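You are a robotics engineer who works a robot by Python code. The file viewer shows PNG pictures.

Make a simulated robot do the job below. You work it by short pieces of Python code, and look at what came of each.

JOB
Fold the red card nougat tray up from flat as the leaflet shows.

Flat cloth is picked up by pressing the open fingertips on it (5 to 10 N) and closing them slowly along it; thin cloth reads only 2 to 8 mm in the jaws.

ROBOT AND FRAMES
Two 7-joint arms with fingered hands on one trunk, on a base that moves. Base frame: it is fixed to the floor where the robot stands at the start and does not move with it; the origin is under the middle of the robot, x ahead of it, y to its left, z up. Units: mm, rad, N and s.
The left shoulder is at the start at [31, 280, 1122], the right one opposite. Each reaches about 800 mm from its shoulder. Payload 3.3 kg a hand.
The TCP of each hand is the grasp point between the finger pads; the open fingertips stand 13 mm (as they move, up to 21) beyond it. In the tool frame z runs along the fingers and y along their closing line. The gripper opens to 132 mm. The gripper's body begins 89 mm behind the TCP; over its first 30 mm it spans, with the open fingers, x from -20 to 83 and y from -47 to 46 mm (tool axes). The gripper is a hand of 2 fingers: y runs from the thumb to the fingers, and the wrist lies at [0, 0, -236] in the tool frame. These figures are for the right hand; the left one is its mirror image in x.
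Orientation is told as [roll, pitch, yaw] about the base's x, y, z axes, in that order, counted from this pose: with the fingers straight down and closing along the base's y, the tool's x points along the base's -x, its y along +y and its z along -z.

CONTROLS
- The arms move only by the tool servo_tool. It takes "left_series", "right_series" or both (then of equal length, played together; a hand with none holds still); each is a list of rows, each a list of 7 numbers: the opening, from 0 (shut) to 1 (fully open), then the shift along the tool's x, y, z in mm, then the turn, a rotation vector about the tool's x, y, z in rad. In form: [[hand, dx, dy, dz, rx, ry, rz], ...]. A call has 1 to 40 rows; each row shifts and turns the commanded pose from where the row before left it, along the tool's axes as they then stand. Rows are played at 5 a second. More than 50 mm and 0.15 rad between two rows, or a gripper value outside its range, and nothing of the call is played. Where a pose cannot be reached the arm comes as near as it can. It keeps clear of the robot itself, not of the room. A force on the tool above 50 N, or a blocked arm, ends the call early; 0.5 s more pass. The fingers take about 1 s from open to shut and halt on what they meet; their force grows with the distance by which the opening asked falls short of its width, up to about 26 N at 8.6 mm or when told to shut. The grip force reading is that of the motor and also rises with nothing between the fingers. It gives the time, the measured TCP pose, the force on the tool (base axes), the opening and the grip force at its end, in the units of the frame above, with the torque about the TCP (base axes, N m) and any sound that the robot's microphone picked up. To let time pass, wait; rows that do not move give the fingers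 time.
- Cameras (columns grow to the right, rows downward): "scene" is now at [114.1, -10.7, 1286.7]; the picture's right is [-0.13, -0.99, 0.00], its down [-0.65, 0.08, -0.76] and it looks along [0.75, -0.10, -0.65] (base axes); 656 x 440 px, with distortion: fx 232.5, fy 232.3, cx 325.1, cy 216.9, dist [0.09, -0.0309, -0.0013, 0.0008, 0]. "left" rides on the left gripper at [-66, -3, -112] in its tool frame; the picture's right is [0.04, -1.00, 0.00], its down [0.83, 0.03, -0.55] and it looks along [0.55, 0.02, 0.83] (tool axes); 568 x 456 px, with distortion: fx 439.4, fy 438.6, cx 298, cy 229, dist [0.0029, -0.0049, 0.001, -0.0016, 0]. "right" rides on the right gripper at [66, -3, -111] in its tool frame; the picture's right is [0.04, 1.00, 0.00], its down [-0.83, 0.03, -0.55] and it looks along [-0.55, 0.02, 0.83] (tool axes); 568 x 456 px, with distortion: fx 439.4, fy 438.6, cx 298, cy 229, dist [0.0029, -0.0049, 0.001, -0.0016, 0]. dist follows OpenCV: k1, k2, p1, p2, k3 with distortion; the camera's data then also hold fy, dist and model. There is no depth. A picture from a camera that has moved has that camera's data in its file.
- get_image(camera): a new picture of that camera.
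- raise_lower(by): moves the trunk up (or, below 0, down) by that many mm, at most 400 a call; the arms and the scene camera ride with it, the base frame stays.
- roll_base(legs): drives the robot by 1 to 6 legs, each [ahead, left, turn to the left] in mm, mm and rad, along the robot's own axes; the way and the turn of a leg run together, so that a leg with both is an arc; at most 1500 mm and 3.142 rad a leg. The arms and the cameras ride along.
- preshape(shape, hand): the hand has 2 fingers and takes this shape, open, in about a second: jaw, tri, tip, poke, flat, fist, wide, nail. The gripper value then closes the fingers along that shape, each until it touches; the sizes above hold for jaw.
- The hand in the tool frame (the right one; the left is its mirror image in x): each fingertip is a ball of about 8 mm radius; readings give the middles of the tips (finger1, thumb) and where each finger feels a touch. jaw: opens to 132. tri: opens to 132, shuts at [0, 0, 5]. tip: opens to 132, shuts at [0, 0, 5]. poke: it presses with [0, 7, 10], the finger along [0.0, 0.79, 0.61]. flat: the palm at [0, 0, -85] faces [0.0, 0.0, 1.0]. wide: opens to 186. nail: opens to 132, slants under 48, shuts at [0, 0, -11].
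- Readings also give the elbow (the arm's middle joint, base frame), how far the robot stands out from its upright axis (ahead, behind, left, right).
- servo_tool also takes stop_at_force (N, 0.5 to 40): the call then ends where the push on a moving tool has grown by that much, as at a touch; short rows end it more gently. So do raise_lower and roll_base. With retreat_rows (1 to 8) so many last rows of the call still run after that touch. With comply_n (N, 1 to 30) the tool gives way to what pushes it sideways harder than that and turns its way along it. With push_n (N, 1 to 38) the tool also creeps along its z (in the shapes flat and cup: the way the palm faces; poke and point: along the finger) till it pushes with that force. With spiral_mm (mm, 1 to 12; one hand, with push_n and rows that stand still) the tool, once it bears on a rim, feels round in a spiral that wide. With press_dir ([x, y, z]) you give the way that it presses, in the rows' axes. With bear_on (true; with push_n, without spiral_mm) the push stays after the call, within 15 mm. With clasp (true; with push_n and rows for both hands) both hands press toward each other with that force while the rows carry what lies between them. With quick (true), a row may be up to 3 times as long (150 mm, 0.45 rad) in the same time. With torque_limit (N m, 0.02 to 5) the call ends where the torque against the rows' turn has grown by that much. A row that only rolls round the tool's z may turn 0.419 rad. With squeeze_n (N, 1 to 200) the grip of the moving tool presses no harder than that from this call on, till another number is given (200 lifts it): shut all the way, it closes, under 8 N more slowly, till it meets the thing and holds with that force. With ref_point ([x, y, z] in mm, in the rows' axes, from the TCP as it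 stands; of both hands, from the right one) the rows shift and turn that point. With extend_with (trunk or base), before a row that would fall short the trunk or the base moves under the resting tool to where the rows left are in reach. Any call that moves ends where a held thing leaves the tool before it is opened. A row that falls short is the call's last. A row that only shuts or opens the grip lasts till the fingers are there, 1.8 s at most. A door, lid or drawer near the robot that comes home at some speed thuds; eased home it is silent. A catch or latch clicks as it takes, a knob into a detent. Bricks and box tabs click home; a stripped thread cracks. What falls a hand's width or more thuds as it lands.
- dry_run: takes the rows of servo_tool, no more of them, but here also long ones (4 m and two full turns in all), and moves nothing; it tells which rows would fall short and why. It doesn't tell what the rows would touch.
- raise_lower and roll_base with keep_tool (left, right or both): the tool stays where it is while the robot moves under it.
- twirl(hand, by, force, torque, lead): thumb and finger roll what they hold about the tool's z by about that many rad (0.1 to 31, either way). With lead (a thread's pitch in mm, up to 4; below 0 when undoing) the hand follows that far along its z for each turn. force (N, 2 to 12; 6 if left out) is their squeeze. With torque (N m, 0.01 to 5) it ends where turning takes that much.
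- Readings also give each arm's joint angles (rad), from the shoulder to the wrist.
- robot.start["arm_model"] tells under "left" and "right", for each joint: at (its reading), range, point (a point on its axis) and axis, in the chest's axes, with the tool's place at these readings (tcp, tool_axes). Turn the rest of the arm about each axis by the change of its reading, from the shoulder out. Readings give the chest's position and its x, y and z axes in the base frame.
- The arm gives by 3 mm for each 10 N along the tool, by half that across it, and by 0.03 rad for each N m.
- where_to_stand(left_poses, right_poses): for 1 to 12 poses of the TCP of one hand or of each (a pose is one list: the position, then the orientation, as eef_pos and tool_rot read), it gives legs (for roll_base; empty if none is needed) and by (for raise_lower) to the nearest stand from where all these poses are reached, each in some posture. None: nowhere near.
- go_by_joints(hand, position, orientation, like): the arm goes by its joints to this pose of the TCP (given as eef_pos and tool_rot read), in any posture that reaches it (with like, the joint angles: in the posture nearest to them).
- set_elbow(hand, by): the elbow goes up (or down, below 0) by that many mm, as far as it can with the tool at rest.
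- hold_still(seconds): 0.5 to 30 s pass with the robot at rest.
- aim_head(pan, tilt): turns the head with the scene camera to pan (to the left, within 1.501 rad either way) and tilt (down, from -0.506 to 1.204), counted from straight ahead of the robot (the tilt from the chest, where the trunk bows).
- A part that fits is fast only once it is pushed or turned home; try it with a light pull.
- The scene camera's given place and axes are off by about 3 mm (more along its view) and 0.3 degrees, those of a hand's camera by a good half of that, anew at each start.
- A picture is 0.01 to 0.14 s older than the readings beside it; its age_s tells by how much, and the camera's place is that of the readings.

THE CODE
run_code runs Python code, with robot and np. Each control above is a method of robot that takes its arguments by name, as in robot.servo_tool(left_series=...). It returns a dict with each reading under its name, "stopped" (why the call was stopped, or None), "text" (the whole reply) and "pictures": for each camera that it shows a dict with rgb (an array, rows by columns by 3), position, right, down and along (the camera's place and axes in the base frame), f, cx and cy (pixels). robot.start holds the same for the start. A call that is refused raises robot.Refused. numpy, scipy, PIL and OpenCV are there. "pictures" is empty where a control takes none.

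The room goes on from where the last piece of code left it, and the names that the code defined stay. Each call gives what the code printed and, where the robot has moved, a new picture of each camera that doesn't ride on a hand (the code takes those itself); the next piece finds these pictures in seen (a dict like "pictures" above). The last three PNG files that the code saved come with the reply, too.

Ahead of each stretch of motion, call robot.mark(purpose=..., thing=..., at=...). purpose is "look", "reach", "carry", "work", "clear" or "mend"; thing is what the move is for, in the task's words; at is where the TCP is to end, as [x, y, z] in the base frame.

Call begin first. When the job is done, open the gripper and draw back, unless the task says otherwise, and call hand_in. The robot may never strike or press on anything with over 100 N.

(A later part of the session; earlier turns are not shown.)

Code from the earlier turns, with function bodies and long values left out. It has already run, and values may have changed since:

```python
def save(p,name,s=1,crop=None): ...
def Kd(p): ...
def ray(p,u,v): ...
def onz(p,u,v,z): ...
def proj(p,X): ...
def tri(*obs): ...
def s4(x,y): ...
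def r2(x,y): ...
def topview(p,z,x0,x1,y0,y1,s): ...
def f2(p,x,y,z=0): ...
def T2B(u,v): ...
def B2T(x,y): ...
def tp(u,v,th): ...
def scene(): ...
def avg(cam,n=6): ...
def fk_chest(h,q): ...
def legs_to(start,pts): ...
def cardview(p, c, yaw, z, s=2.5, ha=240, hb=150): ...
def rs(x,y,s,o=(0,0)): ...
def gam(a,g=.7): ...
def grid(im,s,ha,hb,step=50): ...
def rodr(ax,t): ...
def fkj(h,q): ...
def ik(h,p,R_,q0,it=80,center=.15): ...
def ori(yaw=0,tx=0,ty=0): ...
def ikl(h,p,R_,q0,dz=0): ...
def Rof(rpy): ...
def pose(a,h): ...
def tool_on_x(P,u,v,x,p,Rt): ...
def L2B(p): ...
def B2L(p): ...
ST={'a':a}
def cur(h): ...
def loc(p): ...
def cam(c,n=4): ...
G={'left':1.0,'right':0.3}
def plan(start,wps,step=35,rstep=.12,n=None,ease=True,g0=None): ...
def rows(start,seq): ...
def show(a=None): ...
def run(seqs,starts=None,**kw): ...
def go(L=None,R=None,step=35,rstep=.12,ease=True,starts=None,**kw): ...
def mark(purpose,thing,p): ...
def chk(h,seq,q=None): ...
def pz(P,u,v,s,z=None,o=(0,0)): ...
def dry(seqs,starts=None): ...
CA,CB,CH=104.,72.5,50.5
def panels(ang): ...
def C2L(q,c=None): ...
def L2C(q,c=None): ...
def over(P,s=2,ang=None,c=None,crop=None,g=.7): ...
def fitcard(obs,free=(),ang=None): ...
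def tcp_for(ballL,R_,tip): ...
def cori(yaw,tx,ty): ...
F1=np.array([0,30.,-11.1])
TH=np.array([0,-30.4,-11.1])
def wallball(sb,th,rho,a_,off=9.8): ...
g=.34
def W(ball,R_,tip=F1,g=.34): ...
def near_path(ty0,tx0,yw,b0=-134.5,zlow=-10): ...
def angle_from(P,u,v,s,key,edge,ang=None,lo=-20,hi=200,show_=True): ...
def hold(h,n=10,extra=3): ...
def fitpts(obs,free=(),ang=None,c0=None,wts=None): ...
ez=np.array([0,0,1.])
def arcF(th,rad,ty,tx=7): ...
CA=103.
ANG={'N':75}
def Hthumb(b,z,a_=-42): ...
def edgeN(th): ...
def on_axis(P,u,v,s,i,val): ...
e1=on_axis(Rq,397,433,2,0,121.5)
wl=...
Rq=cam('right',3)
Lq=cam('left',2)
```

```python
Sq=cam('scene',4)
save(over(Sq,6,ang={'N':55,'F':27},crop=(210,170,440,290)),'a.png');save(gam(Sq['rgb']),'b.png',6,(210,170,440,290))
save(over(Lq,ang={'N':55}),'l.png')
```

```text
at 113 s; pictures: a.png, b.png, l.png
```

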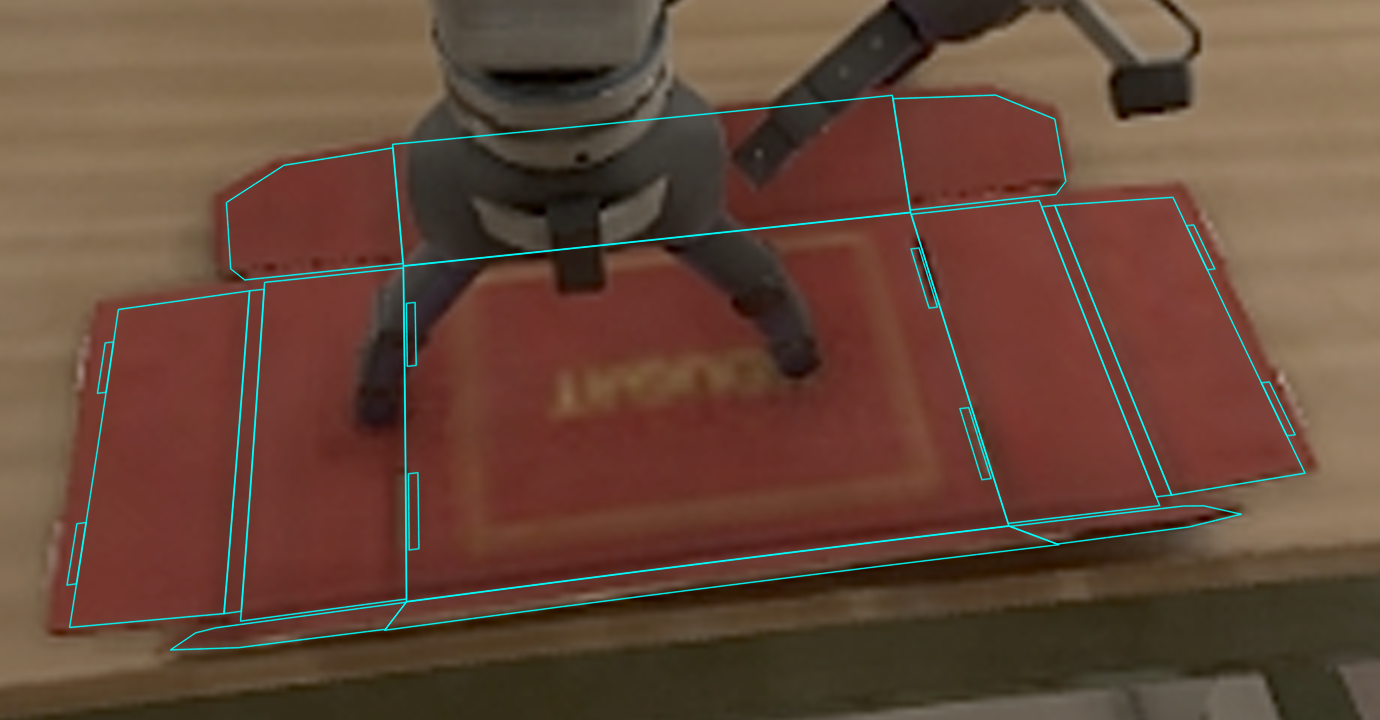

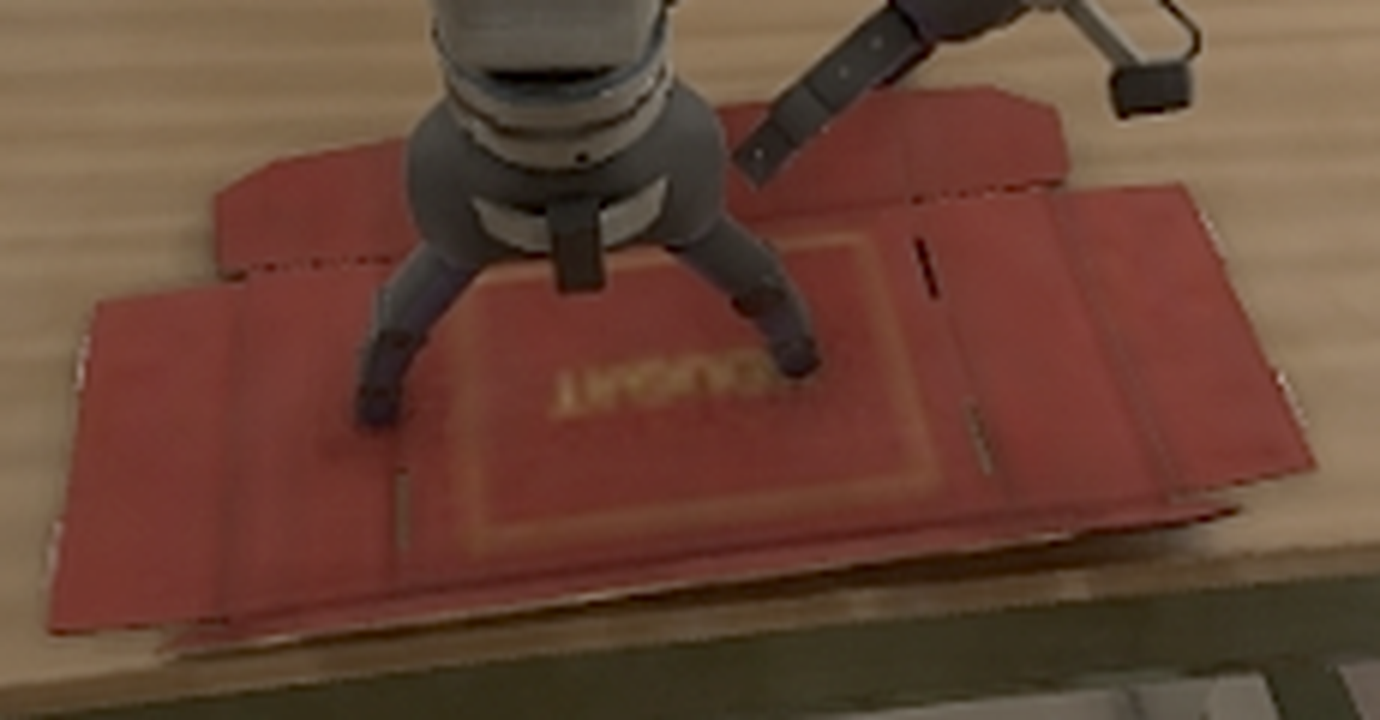

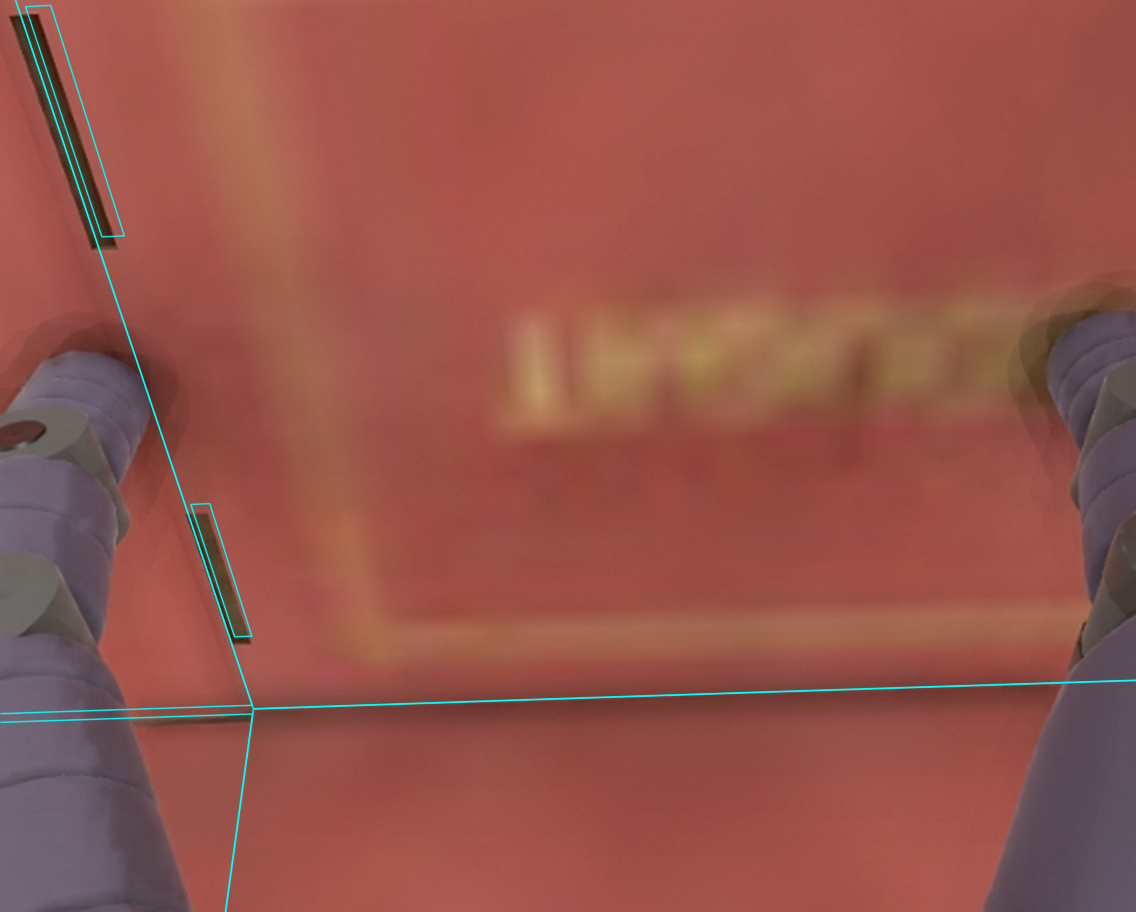

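```python
CARD=dict(x=392.3,y=-36.5,yaw=1.7);ANG={'N':54}
af=-78
wp=[W(wallball(1,th,rho,af,8.5),cori(yw,tx,ty),TH) for th,rho,yw,tx,ty in [(38,40,50,35,4),(55,39,58,29,6),(75,38,70,21,8),(100,37,82,14,9),(125,37,89,10,9),(148,38,90,9,7)]]
s2=plan(cur('right'),wp,step=9,rstep=.07,g0=g)
print([L2C(p+R_@F1).round(0).tolist() for p,R_,_ in s2[::2]])
r=dry({'right':s2})
mark("work","fold the far long wall up",s2[-1][0])
if 'every row is in reach' in r['text']:
    a=run({'right':s2+[s2[-1]]*3},stop_at_force=10)
Rq=cam('right',2);save(over(Rq,ang={'N':54,'F':145}),'r.png')
```

```text
[[69.0, -44.0, 39.0], [64.0, -46.0, 44.0], [55.0, -49.0, 47.0], [46.0, -53.0, 49.0], [37.0, -58.0, 50.0], [27.0, -64.0, 50.0], [15.0, -70.0, 49.0], [-0.0, -77.0, 45.0], [-12.0, -78.0, 38.0], [-15.0, -78.0, 35.0]]
DRY every row is in reach
right fingertips at the last pose, as now bent (base frame): [[573.0, 32.0, 876.0], [631.0, 12.0, 867.0]]
t 117.5 stopped: None
left [388.9  -4.7 853.5] [ 1.3  0.  -3.3] F [-0.5 -0.6 12. ] open 130.5 grip 0.0 [[0.4, 73.4, 5.2], [0.3, -75.2, 5.4]] q [ 2.01 -0.26 -2.01  1.36 -1.12  0.42 -1.47]
right [ 411.1 -111.6  863.6] [91.9  8.6  7.5] F [ 5.1 -0.   3.7] open 46.6 grip 0.1 [[-0.6, 29.5, -9.5], [0.1, -31.7, -10.2]] q [ 1.95  0.19 -1.97  1.45 -1.16  0.52 -0.3 ]
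   left_mean force : [-0.63, 0.02, 12.17]
   left_still pressing with : 12
   left_touch : [[2.9, 78.7, 10.2], [2.6, -76.9, 10.6]]
   right_mean force : [4.91, -1.66, 3.33]
   right_touch : [None, [4.6, -26.5, -2.6]]
   right joints allow a turn about the tool's z of : [3.316, -2.967]
at 118 s; pictures: scene, r.png
```

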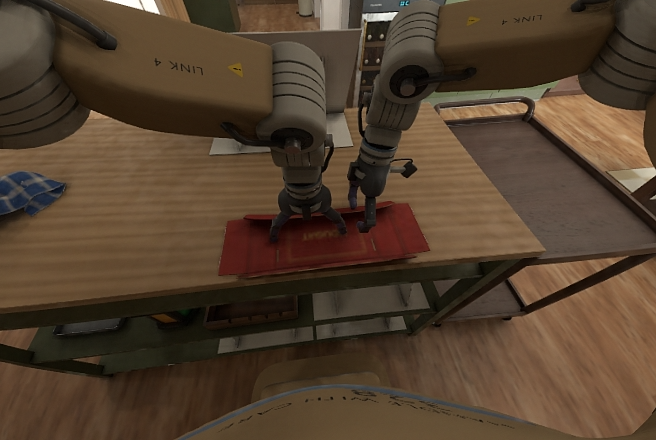

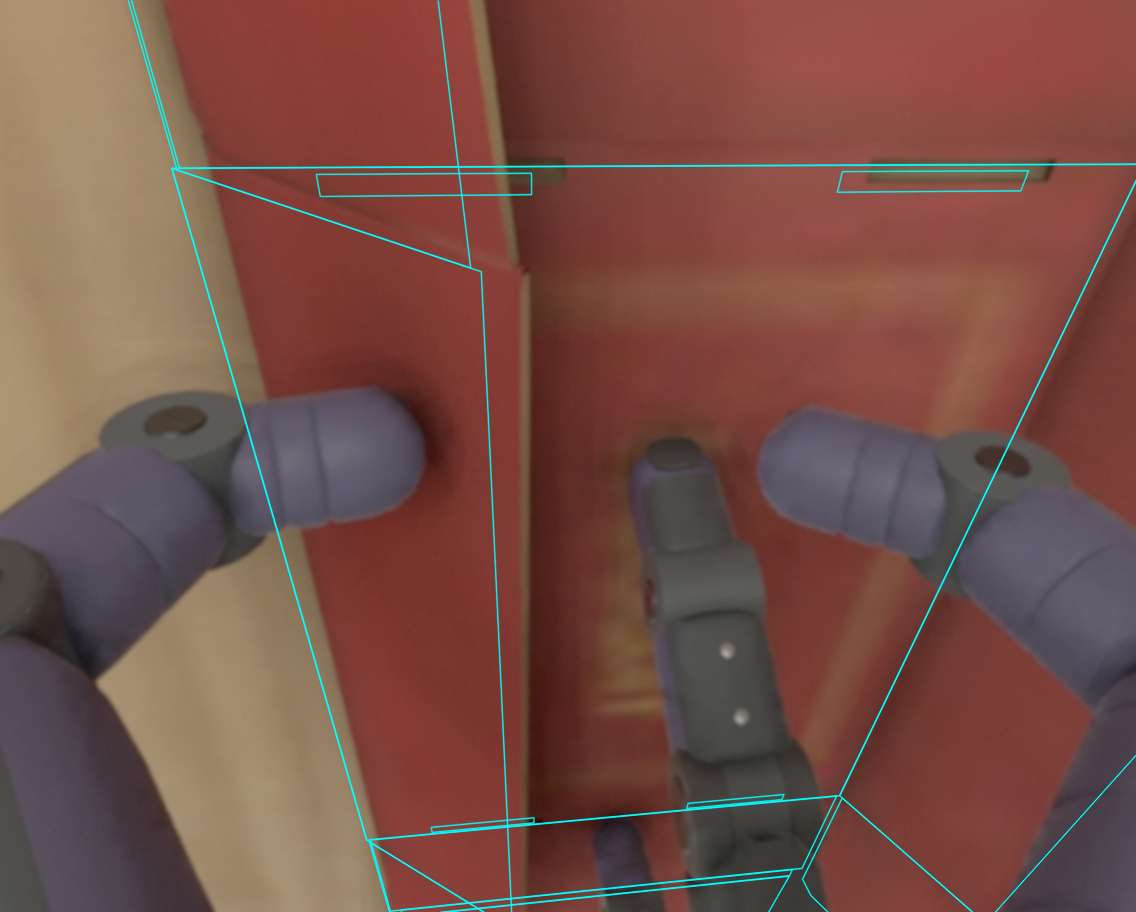

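```python
Lq=cam('left',2)
CARD,_=fitpts([(Rq,565,172,2,(23.4,-100.6,0)),(Rq,868,171,2,(-23.4,-100.6,0)),(Rq,1054,170,2,(-53.5,-100.6,0)),(Rq,540,821,2,(23.4,100.6,0)),(Rq,522,272,2,('F',3))],['F'],{'F':145})
def earball(sb,sa,wall,psi,s,h,off=10.):
    t=np.radians(wall);f=np.radians(psi)
    up=np.array([sb*np.cos(t),0,np.sin(t)]);nin=np.array([-sb*np.sin(t),0,np.cos(t)]);e=np.array([0,sa,0.])
    d=e*np.cos(f)+nin*np.sin(f);n=-e*np.sin(f)+nin*np.cos(f)
    return C2L(np.array([sb*CB,sa*CA,0])+h*up+s*d-off*n)
wp=[W(wallball(1,th,37,a_,9),cori(90,tx,ty),TH) for th,a_,tx,ty in [(120,-78,10,7),(90,-80,11,7),(66,-95,13,6)]]+[W(earball(1,-1,75,0,42,30,16),cori(90,16,5),TH)]
s2=plan(cur('right'),wp,step=16,rstep=.07,g0=g);r=dry({'right':s2})
mark("reach","far right ear",s2[-1][0])
if 'every row is in reach' in r['text']: a=run({'right':s2})
Rq=cam('right',2);save(over(Rq,ang={'N':54,'F':75}),'r.png')
```

```text
fit [388.8 -37.8   1.  143.7] res mm [-0.2  0.   0.5  0.5  0.   1.   0.4 -1.2 -0.8 -1.1]
DRY every row is in reach
right fingertips at the last pose, as now bent (base frame): [[589.0, -47.0, 869.0], [647.0, -69.0, 864.0]]
t 120.6 stopped: None
left [388.9  -4.5 853.8] [ 1.5  0.2 -3.2] F [-1.2  0.6 13.4] open 131.9 grip 0.0 [[0.4, 73.4, 5.2], [0.3, -75.2, 5.4]] q [ 2.01 -0.26 -2.01  1.36 -1.12  0.42 -1.47]
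right [ 453.6 -177.5  856.3] [91.1 15.9  5.3] F [ 0.2  0.7 -1.2] open 42.6 grip 0.1 [[-0.6, 29.5, -9.5], [0.1, -31.5, -11.9]] q [ 1.91  0.39 -2.04  1.36 -1.08  0.56 -0.53]
   left_still pressing with : 12
   left_touch : [[2.8, 78.3, 11.1], [1.5, -76.8, 11.0]]
   right joints allow a turn about the tool's z of : [3.665, -2.793]
at 121 s; pictures: scene, r.png
```

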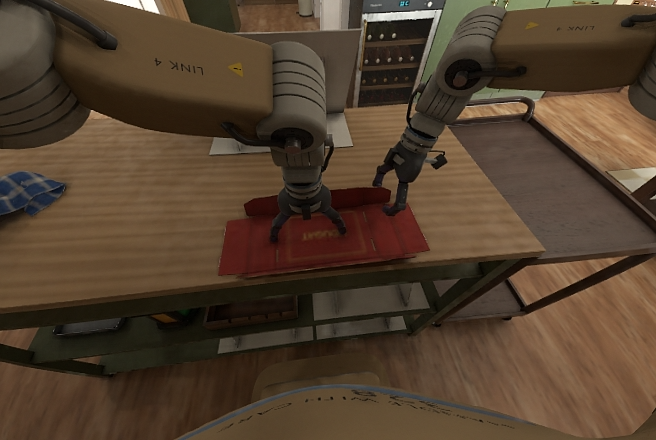

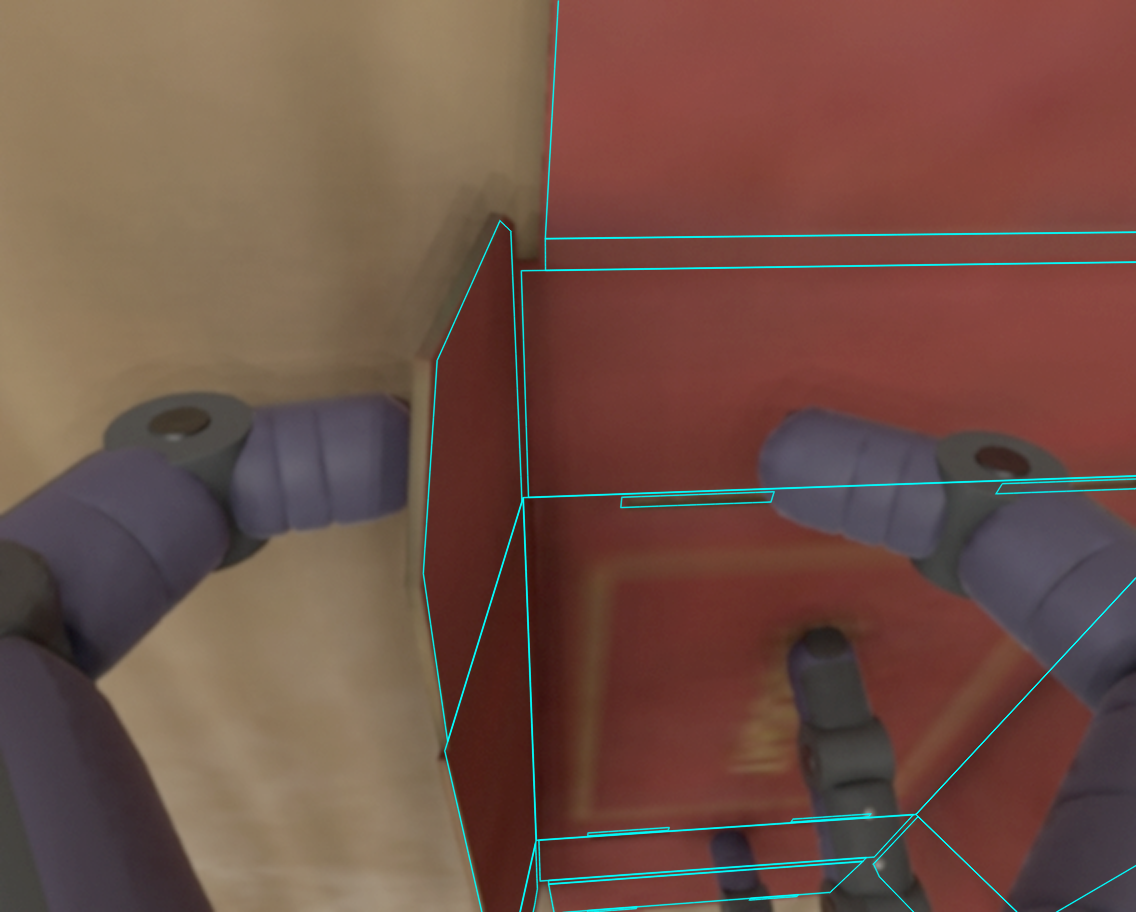

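```python
ANG={'N':54,'F':74}
wp=[W(earball(1,-1,75,ps,44,28,9.5),cori(yw,16,5),TH) for ps,yw in [(3,90),(25,87),(50,82),(75,76),(98,70)]]
s2=plan(cur('right'),wp,step=10,rstep=.07,g0=g);r=dry({'right':s2})
print([L2C(p+R_@F1).round(0).tolist() for p,R_,_ in s2[::2]]);p,R_,_=s2[-1];print('dip',L2C(p+R_@[0,-50,-18]).round(0),'ball',L2C(p+R_@TH).round(0))
```

```text
DRY every row is in reach
right fingertips at the last pose, as now bent (base frame): [[560.0, 25.0, 891.0], [606.0, -14.0, 881.0]]
[[32.0, -145.0, 28.0], [21.0, -147.0, 32.0], [5.0, -141.0, 38.0], [-8.0, -129.0, 42.0], [-16.0, -112.0, 46.0], [-19.0, -94.0, 49.0], [-20.0, -86.0, 49.0]]
dip [  55. -115.   42.] ball [  36. -106.   39.]
at 121 s; pictures: scene
```

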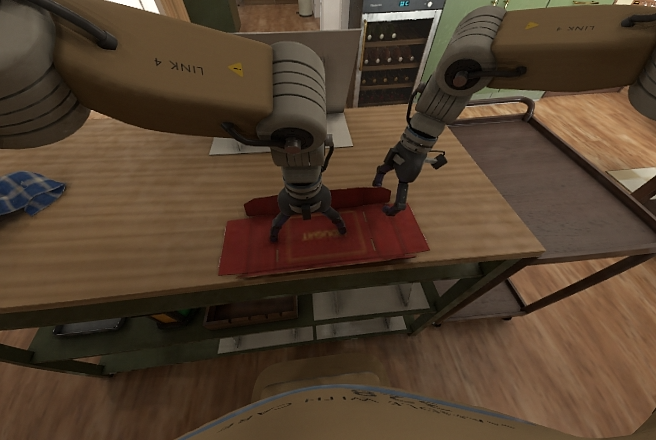

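```python
mark("work","fold the far right ear in",s2[-1][0])
a=run({'right':s2+[s2[-1]]*3})
Rq=cam('right',2);save(over(Rq,ang={'N':54,'F':75,'FR':98}),'r.png')
```

```text
t 124.2 stopped: None
left [389.1  -4.5 853.7] [ 1.7  0.1 -3.1] F [-0.7  0.1 12.5] open 131.4 grip 0.1 [[0.4, 73.4, 5.2], [0.3, -75.2, 5.4]] q [ 2.   -0.26 -2.01  1.35 -1.12  0.42 -1.47]
right [ 397.1 -131.5  875.9] [71.  16.2  5.1] F [1.1 0.3 0.5] open 42.9 grip 0.0 [[-0.6, 29.5, -9.5], [0.1, -31.5, -11.9]] q [ 1.9   0.44 -1.83  1.68 -1.15  0.4   0.08]
   left_mean force : [-0.88, 0.66, 12.07]
   left_still pressing with : 12
   left_touch : [[4.0, 78.0, 11.4], [2.0, -76.6, 10.9]]
   right_mean force : [-0.35, -0.27, 0.26]
   right joints allow a turn about the tool's z of : [2.967, -3.316]
at 124 s; pictures: scene, r.png
```

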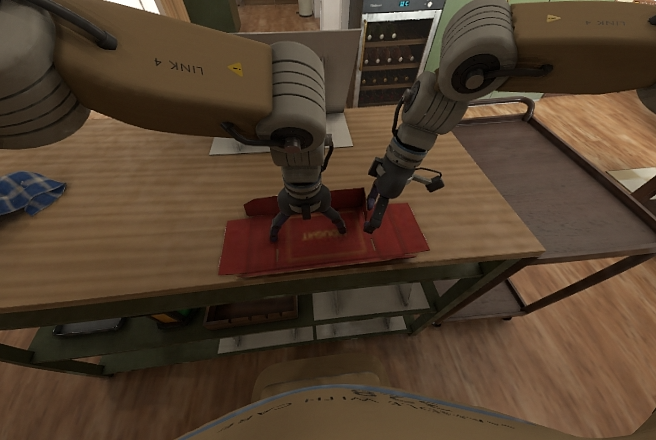

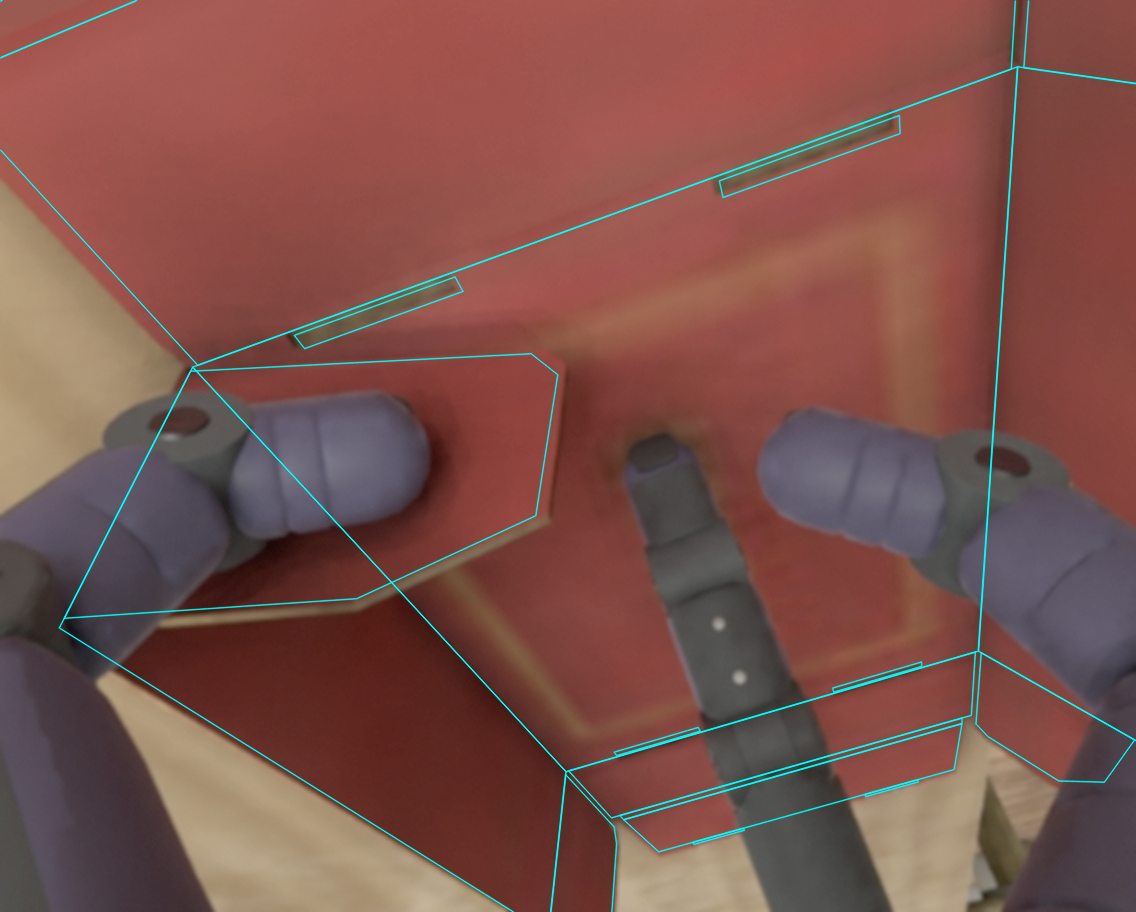

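```python
g2=.25;F1b=np.array([0,24.5,-11.]);aw=-85
wp=[W(C2L([36,-135,46]),cori(76,16,2),TH),(tcp_for(C2L([-70,-135,68]),cori(86,12,-6),F1b),cori(86,12,-6),.3),W(C2L([-118,-95,62]),cori(90,6,-13),F1b,g2),W(C2L([-121,aw,36]),cori(90,4,-15),F1b,g2),W(wallball(-1,46,38,aw,9),cori(90,4,-15),F1b,g2)]
s2=plan(cur('right'),wp,step=24,rstep=.1,g0=g);r=dry({'right':s2})
mark("reach","near long wall",s2[-1][0])
if 'every row is in reach' in r['text']: a=run({'right':s2})
Rq=cam('right',2);save(over(Rq,ang={'N':54,'F':75,'FR':54}),'r.png')
Sq=cam('scene',3);save(over(Sq,6,ang={'N':54,'F':75,'FR':54},crop=(210,170,440,290)),'a.png')
```

```text
DRY every row is in reach
right fingertips at the last pose, as now bent (base frame): [[476.0, 59.0, 861.0], [531.0, 38.0, 878.0]]
t 127.1 stopped: None
left [389.2  -4.2 853.8] [ 1.7  0.2 -3.1] F [ 0.2 -0.7 12.2] open 132.1 grip 0.1 [[0.4, 73.4, 5.2], [0.3, -75.2, 5.4]] q [ 2.01 -0.26 -2.01  1.35 -1.12  0.42 -1.48]
right [ 313.  -122.1  859. ] [ 91.1   4.  -14.8] F [0.1 0.  1.4] open 32.6 grip 0.0 [[0.1, 23.8, -10.2], [0.5, -25.9, -11.6]] q [ 2.03  0.21 -1.85  2.35 -1.23 -0.11  0.52]
   left_still pressing with : 12
   left_touch : [[3.0, 78.2, 11.1], [1.3, -77.6, 10.6]]
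   right joints allow a turn about the tool's z of : [2.443, -3.491]
at 127 s; pictures: scene, r.png, a.png
```

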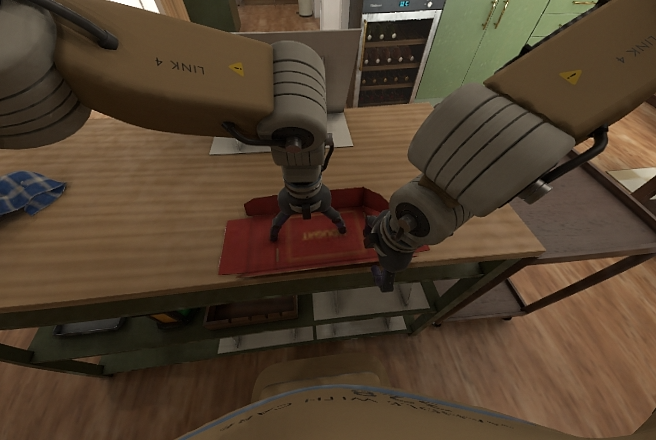

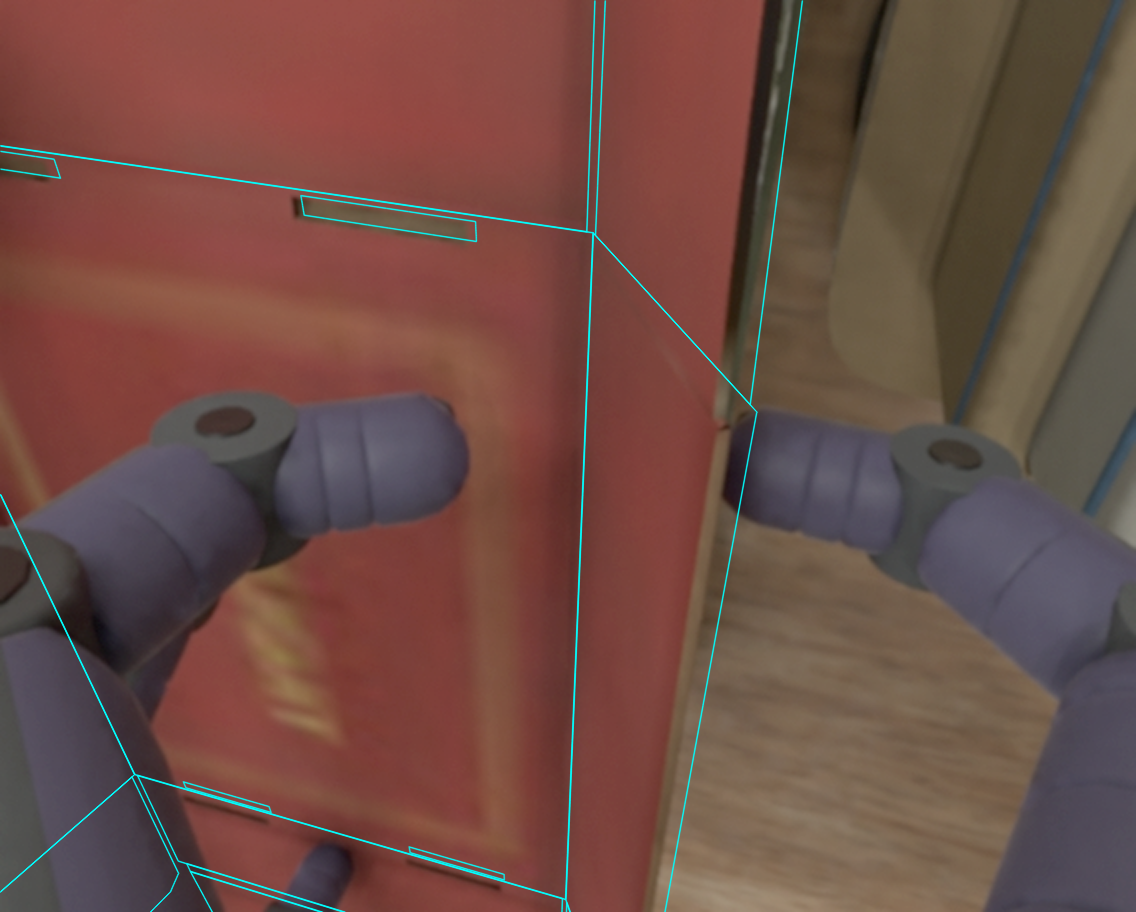

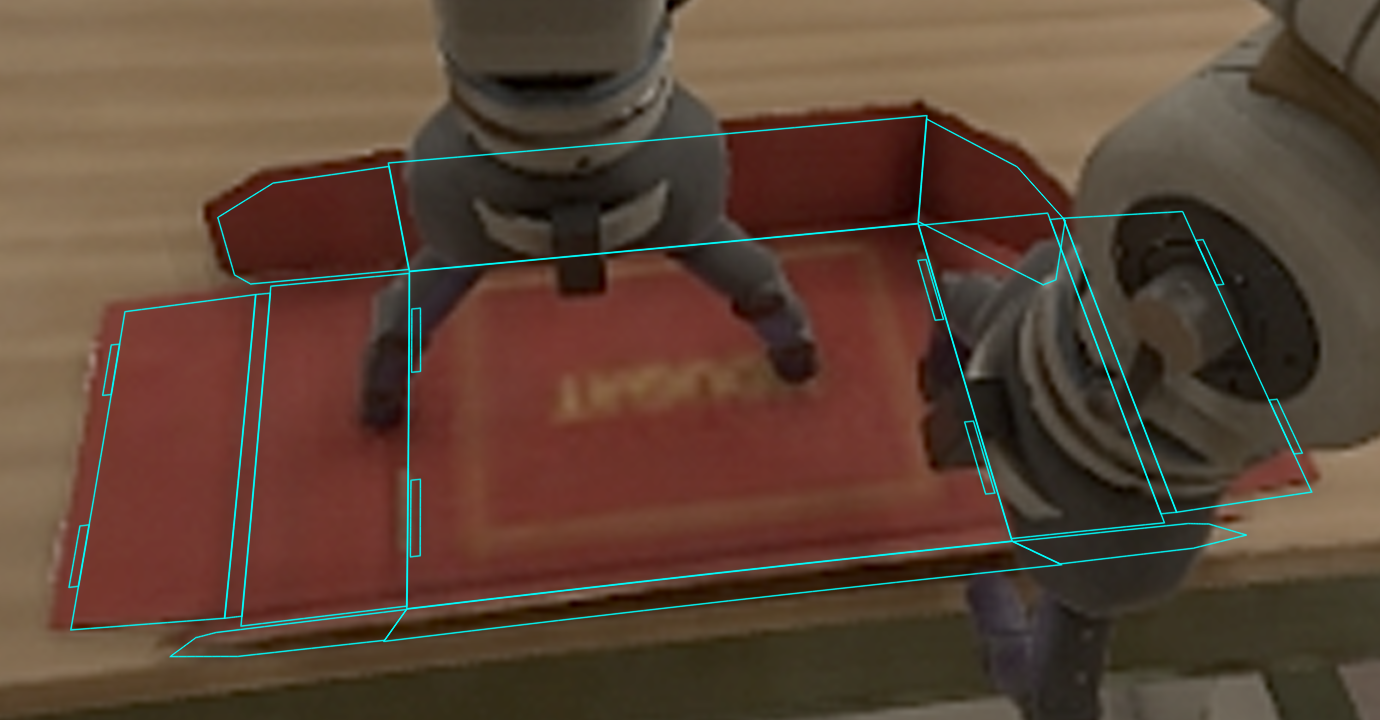

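```python
wp=[W(wallball(-1,th,rho,aw,8),cori(90,tx,ty),F1b,g2) for th,rho,tx,ty in [(65,38,4,-15),(90,37,6,-12),(120,37,8,-9),(144,38,9,-7)]]
s2=plan(cur('right'),wp,step=11,rstep=.05,g0=g2)
wp=[W(wallball(-1,th,37,a_,9),cori(90,tx,ty),F1b,g2) for th,a_,tx,ty in [(120,aw,9,-8),(90,aw,10,-9),(66,-98,12,-9)]]+[W(earball(-1,-1,75,0,42,30,16),cori(90,15,-7),F1b,g2)]
s3=plan(s2[-1][:2],wp,step=16,rstep=.07,g0=g2)
seq=s2+[s2[-1]]*5+s3;print(len(seq));r=dry({'right':seq})
mark("work","fold the near long wall up",s3[-1][0])
if 'every row is in reach' in r['text']: a=run({'right':seq})
Rq=cam('right',2);save(over(Rq,ang={'N':75,'F':75,'FR':48}),'r.png')
```

```text
24
DRY every row is in reach
right fingertips at the last pose, as now bent (base frame): [[468.0, -3.0, 866.0], [513.0, -21.0, 872.0]]
t 132.3 stopped: None
left [389.5  -5.2 853.5] [ 1.9  0.2 -3.3] F [-0.2 -1.6 11.8] open 132.0 grip 0.0 [[-0.2, 73.7, 5.8], [-0.4, -74.2, 6.1]] q [ 2.01 -0.26 -2.01  1.35 -1.12  0.42 -1.47]
right [ 319.7 -182.1  859.1] [90.9 15.6 -6.8] F [-0.3 -0.3  0.1] open 31.9 grip 0.1 [[0.1, 23.8, -10.2], [0.5, -25.9, -11.6]] q [ 1.96  0.73 -1.87  2.35 -1.08  0.    0.01]
   left_still pressing with : 12
   left_touch : [[1.8, 76.9, 11.0], [2.5, -76.8, 11.7]]
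   right joints allow a turn about the tool's z of : [2.967, -2.967]
at 132 s; pictures: scene, r.png
```

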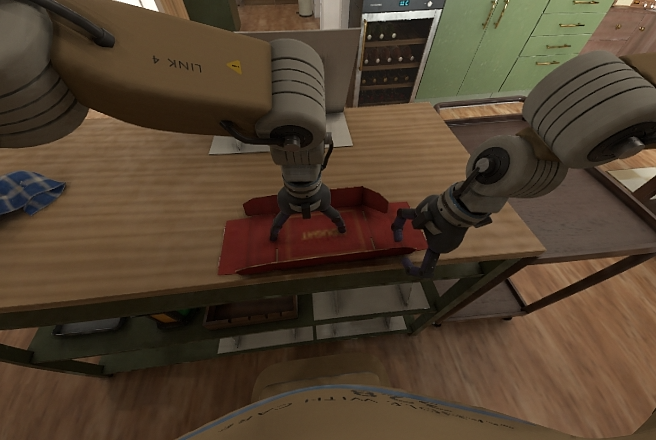

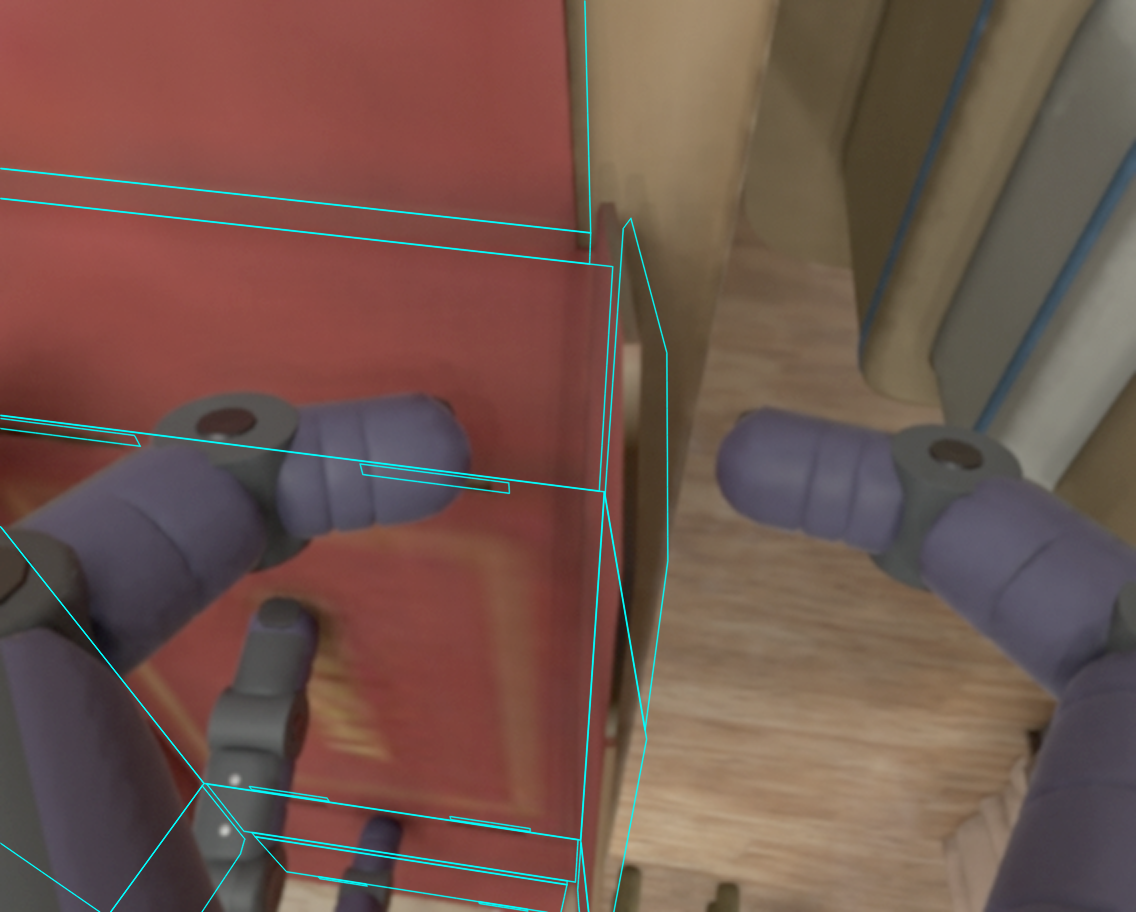

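```python
CARD=dict(x=390.8,y=-38.,yaw=1.7);ANG={'N':79,'F':75,'FR':48}
wp=[W(earball(-1,-1,79,ps,44,28,9.5),cori(yw,16,-5),F1b,g2) for ps,yw in [(3,90),(25,93),(50,98),(75,104),(104,113)]]
s2=plan(cur('right'),wp,step=11,rstep=.07,g0=g2)
wp=[W(C2L([-37,-128,48]),cori(104,16,-4),F1b,g2),W(C2L([-35,-140,85]),cori(96,16,-2),F1b,g2)]
s3=plan(s2[-1][:2],wp,step=20,rstep=.07,g0=g2)
seq=s2+[s2[-1]]*3+s3;r=dry({'right':seq})
print([L2C(p+R_@[0,-45,-18]).round(0).tolist() for p,R_,_ in seq[::2]])
mark("work","fold the near right ear in",s3[-1][0])
if 'every row is in reach' in r['text']: a=run({'right':seq})
Rq=cam('right',2);save(over(Rq,ang={'N':79,'F':75,'FR':48,'NR':52}),'r.png')
```

```text
DRY every row is in reach
right fingertips at the last pose, as now bent (base frame): [[532.0, -21.0, 926.0], [579.0, -33.0, 929.0]]
[[-31.0, -148.0, 40.0], [-16.0, -149.0, 39.0], [3.0, -144.0, 44.0], [18.0, -130.0, 48.0], [28.0, -110.0, 52.0], [29.0, -87.0, 55.0], [29.0, -77.0, 56.0], [29.0, -77.0, 56.0], [29.0, -83.0, 56.0], [29.0, -108.0, 61.0], [31.0, -126.0, 77.0], [34.0, -135.0, 96.0]]
t 137.4 stopped: None
left [389.6  -4.7 853.3] [ 1.9  0.2 -3.3] F [-0.3 -1.2 10.9] open 131.5 grip 0.1 [[0.1, 74.2, 5.1], [-0.4, -74.2, 6.1]] q [ 2.02 -0.25 -2.    1.36 -1.12  0.43 -1.47]
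right [ 386.1 -172.5  919.2] [98.  16.1 -1.4] F [-0.7 -0.1  0.1] open 32.5 grip 0.0 [[0.2, 24.4, -10.2], [-0.1, -25.8, -10.9]] q [ 2.07  0.61 -1.83  1.92 -1.15  0.38 -0.33]
   left_still pressing with : 12
   left_touch : [[2.5, 77.9, 10.7], [2.5, -75.6, 10.9]]
   right joints allow a turn about the tool's z of : [3.316, -2.793]
at 137 s; pictures: scene, r.png
```

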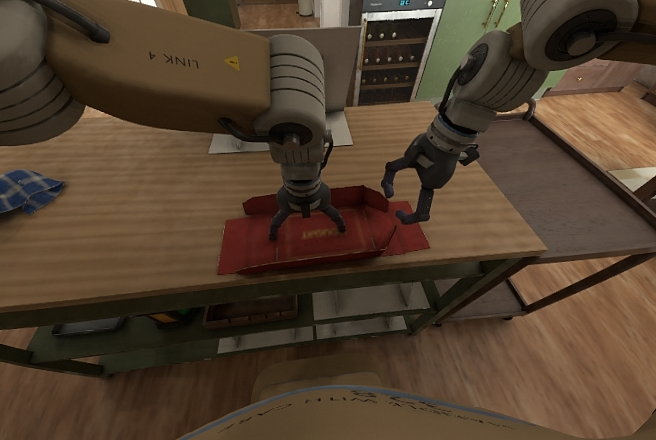

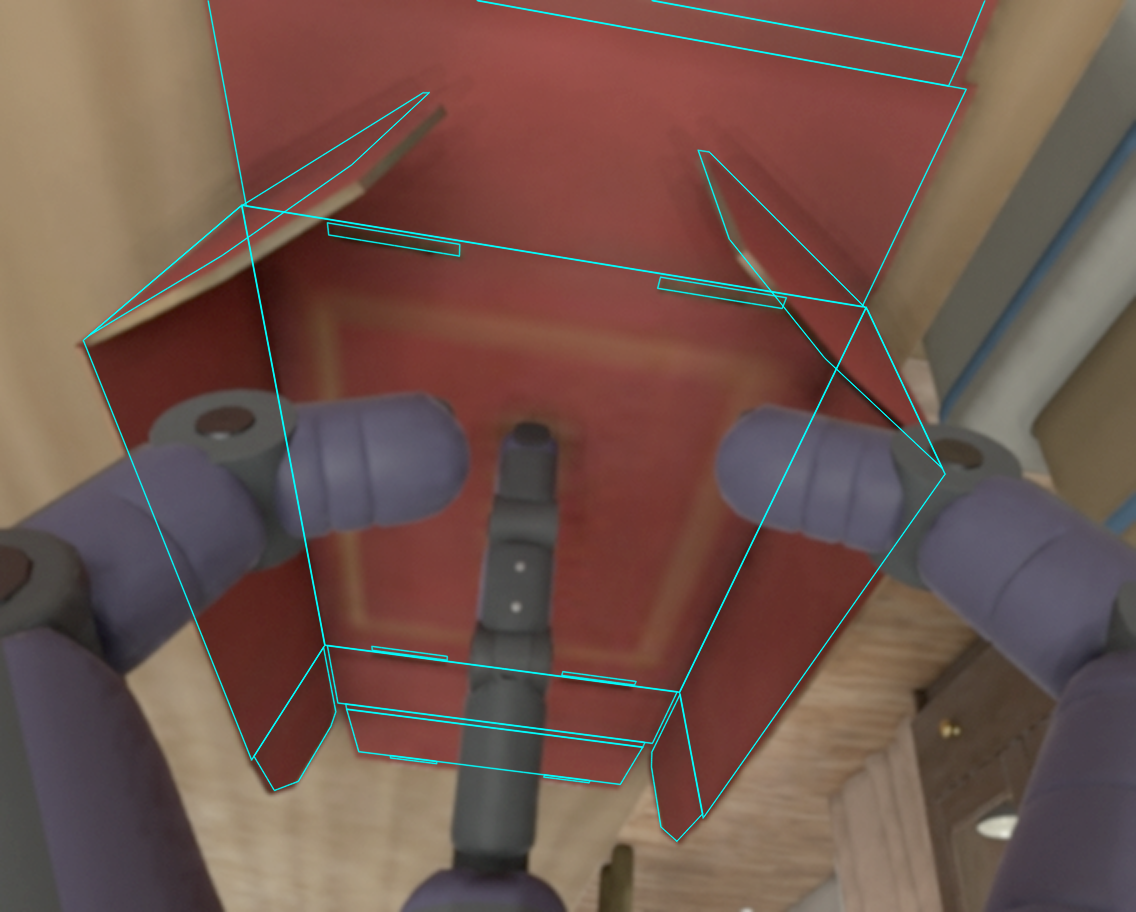

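```python
ANG={'N':79,'F':75,'FR':52,'NR':52}
mark("reach","far left ear",C2L([95,185,75]))
p,R_=cur('left')
a=go(L=[(p+[0,3,45],R_,1.),(C2L([25,110,95]),cori(0,-6,-3),1.),(C2L([100,180,80]),cori(0,-8,-5),1.)],step=35)
a=robot.preshape(shape='nail',hand='left')
mark("reach","hold the long walls upright",C2L([0,0,45]))
a=robot.preshape(shape='wide',hand='right');ST['a']=a;G['right']=1.;show()
Rq=cam('right',2);save(over(Rq),'r.png')
Sq=cam('scene',3);save(gam(Sq['rgb']),'a.png',4,(180,110,500,300))
```

```text
t 139.8 stopped: None
left [485.  146.9 916.9] [ 1.5 -8.1 -4.8] F [-0.2  0.7  0. ] open 130.8 grip 0.1 [[0.1, 74.2, 5.1], [-0.4, -74.9, 4.8]] q [ 2.12  0.23 -2.09  1.38 -1.09  0.52 -1.92]
right [ 385.4 -171.3  917.9] [98.  16.  -1.4] F [-0.1  0.2  0.3] open 32.5 grip 0.2 [[0.2, 24.4, -10.2], [-0.1, -25.8, -10.9]] q [ 2.07  0.61 -1.83  1.93 -1.15  0.38 -0.33]
   left joints allow a turn about the tool's z of : [1.396, -5.061]
t 141.6 stopped: None
left [484.6 145.7 917.1] [ 1.4 -7.9 -4.9] F [ 0.8 -0.6  0.2] open 130.8 grip 0.0 [[0.1, 74.2, 5.1], [-0.4, -74.9, 4.8]] q [ 2.12  0.23 -2.09  1.39 -1.09  0.52 -1.91]
right [ 385.6 -171.3  917.8] [98.  16.  -1.4] F [ 0.3 -1.1 -1.1] open 182.6 grip 0.1 [[-0.6, 100.2, -11.0], [0.5, -98.6, -12.5]] q [ 2.07  0.61 -1.83  1.93 -1.15  0.38 -0.33]
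at 142 s; pictures: scene, r.png, a.png
```

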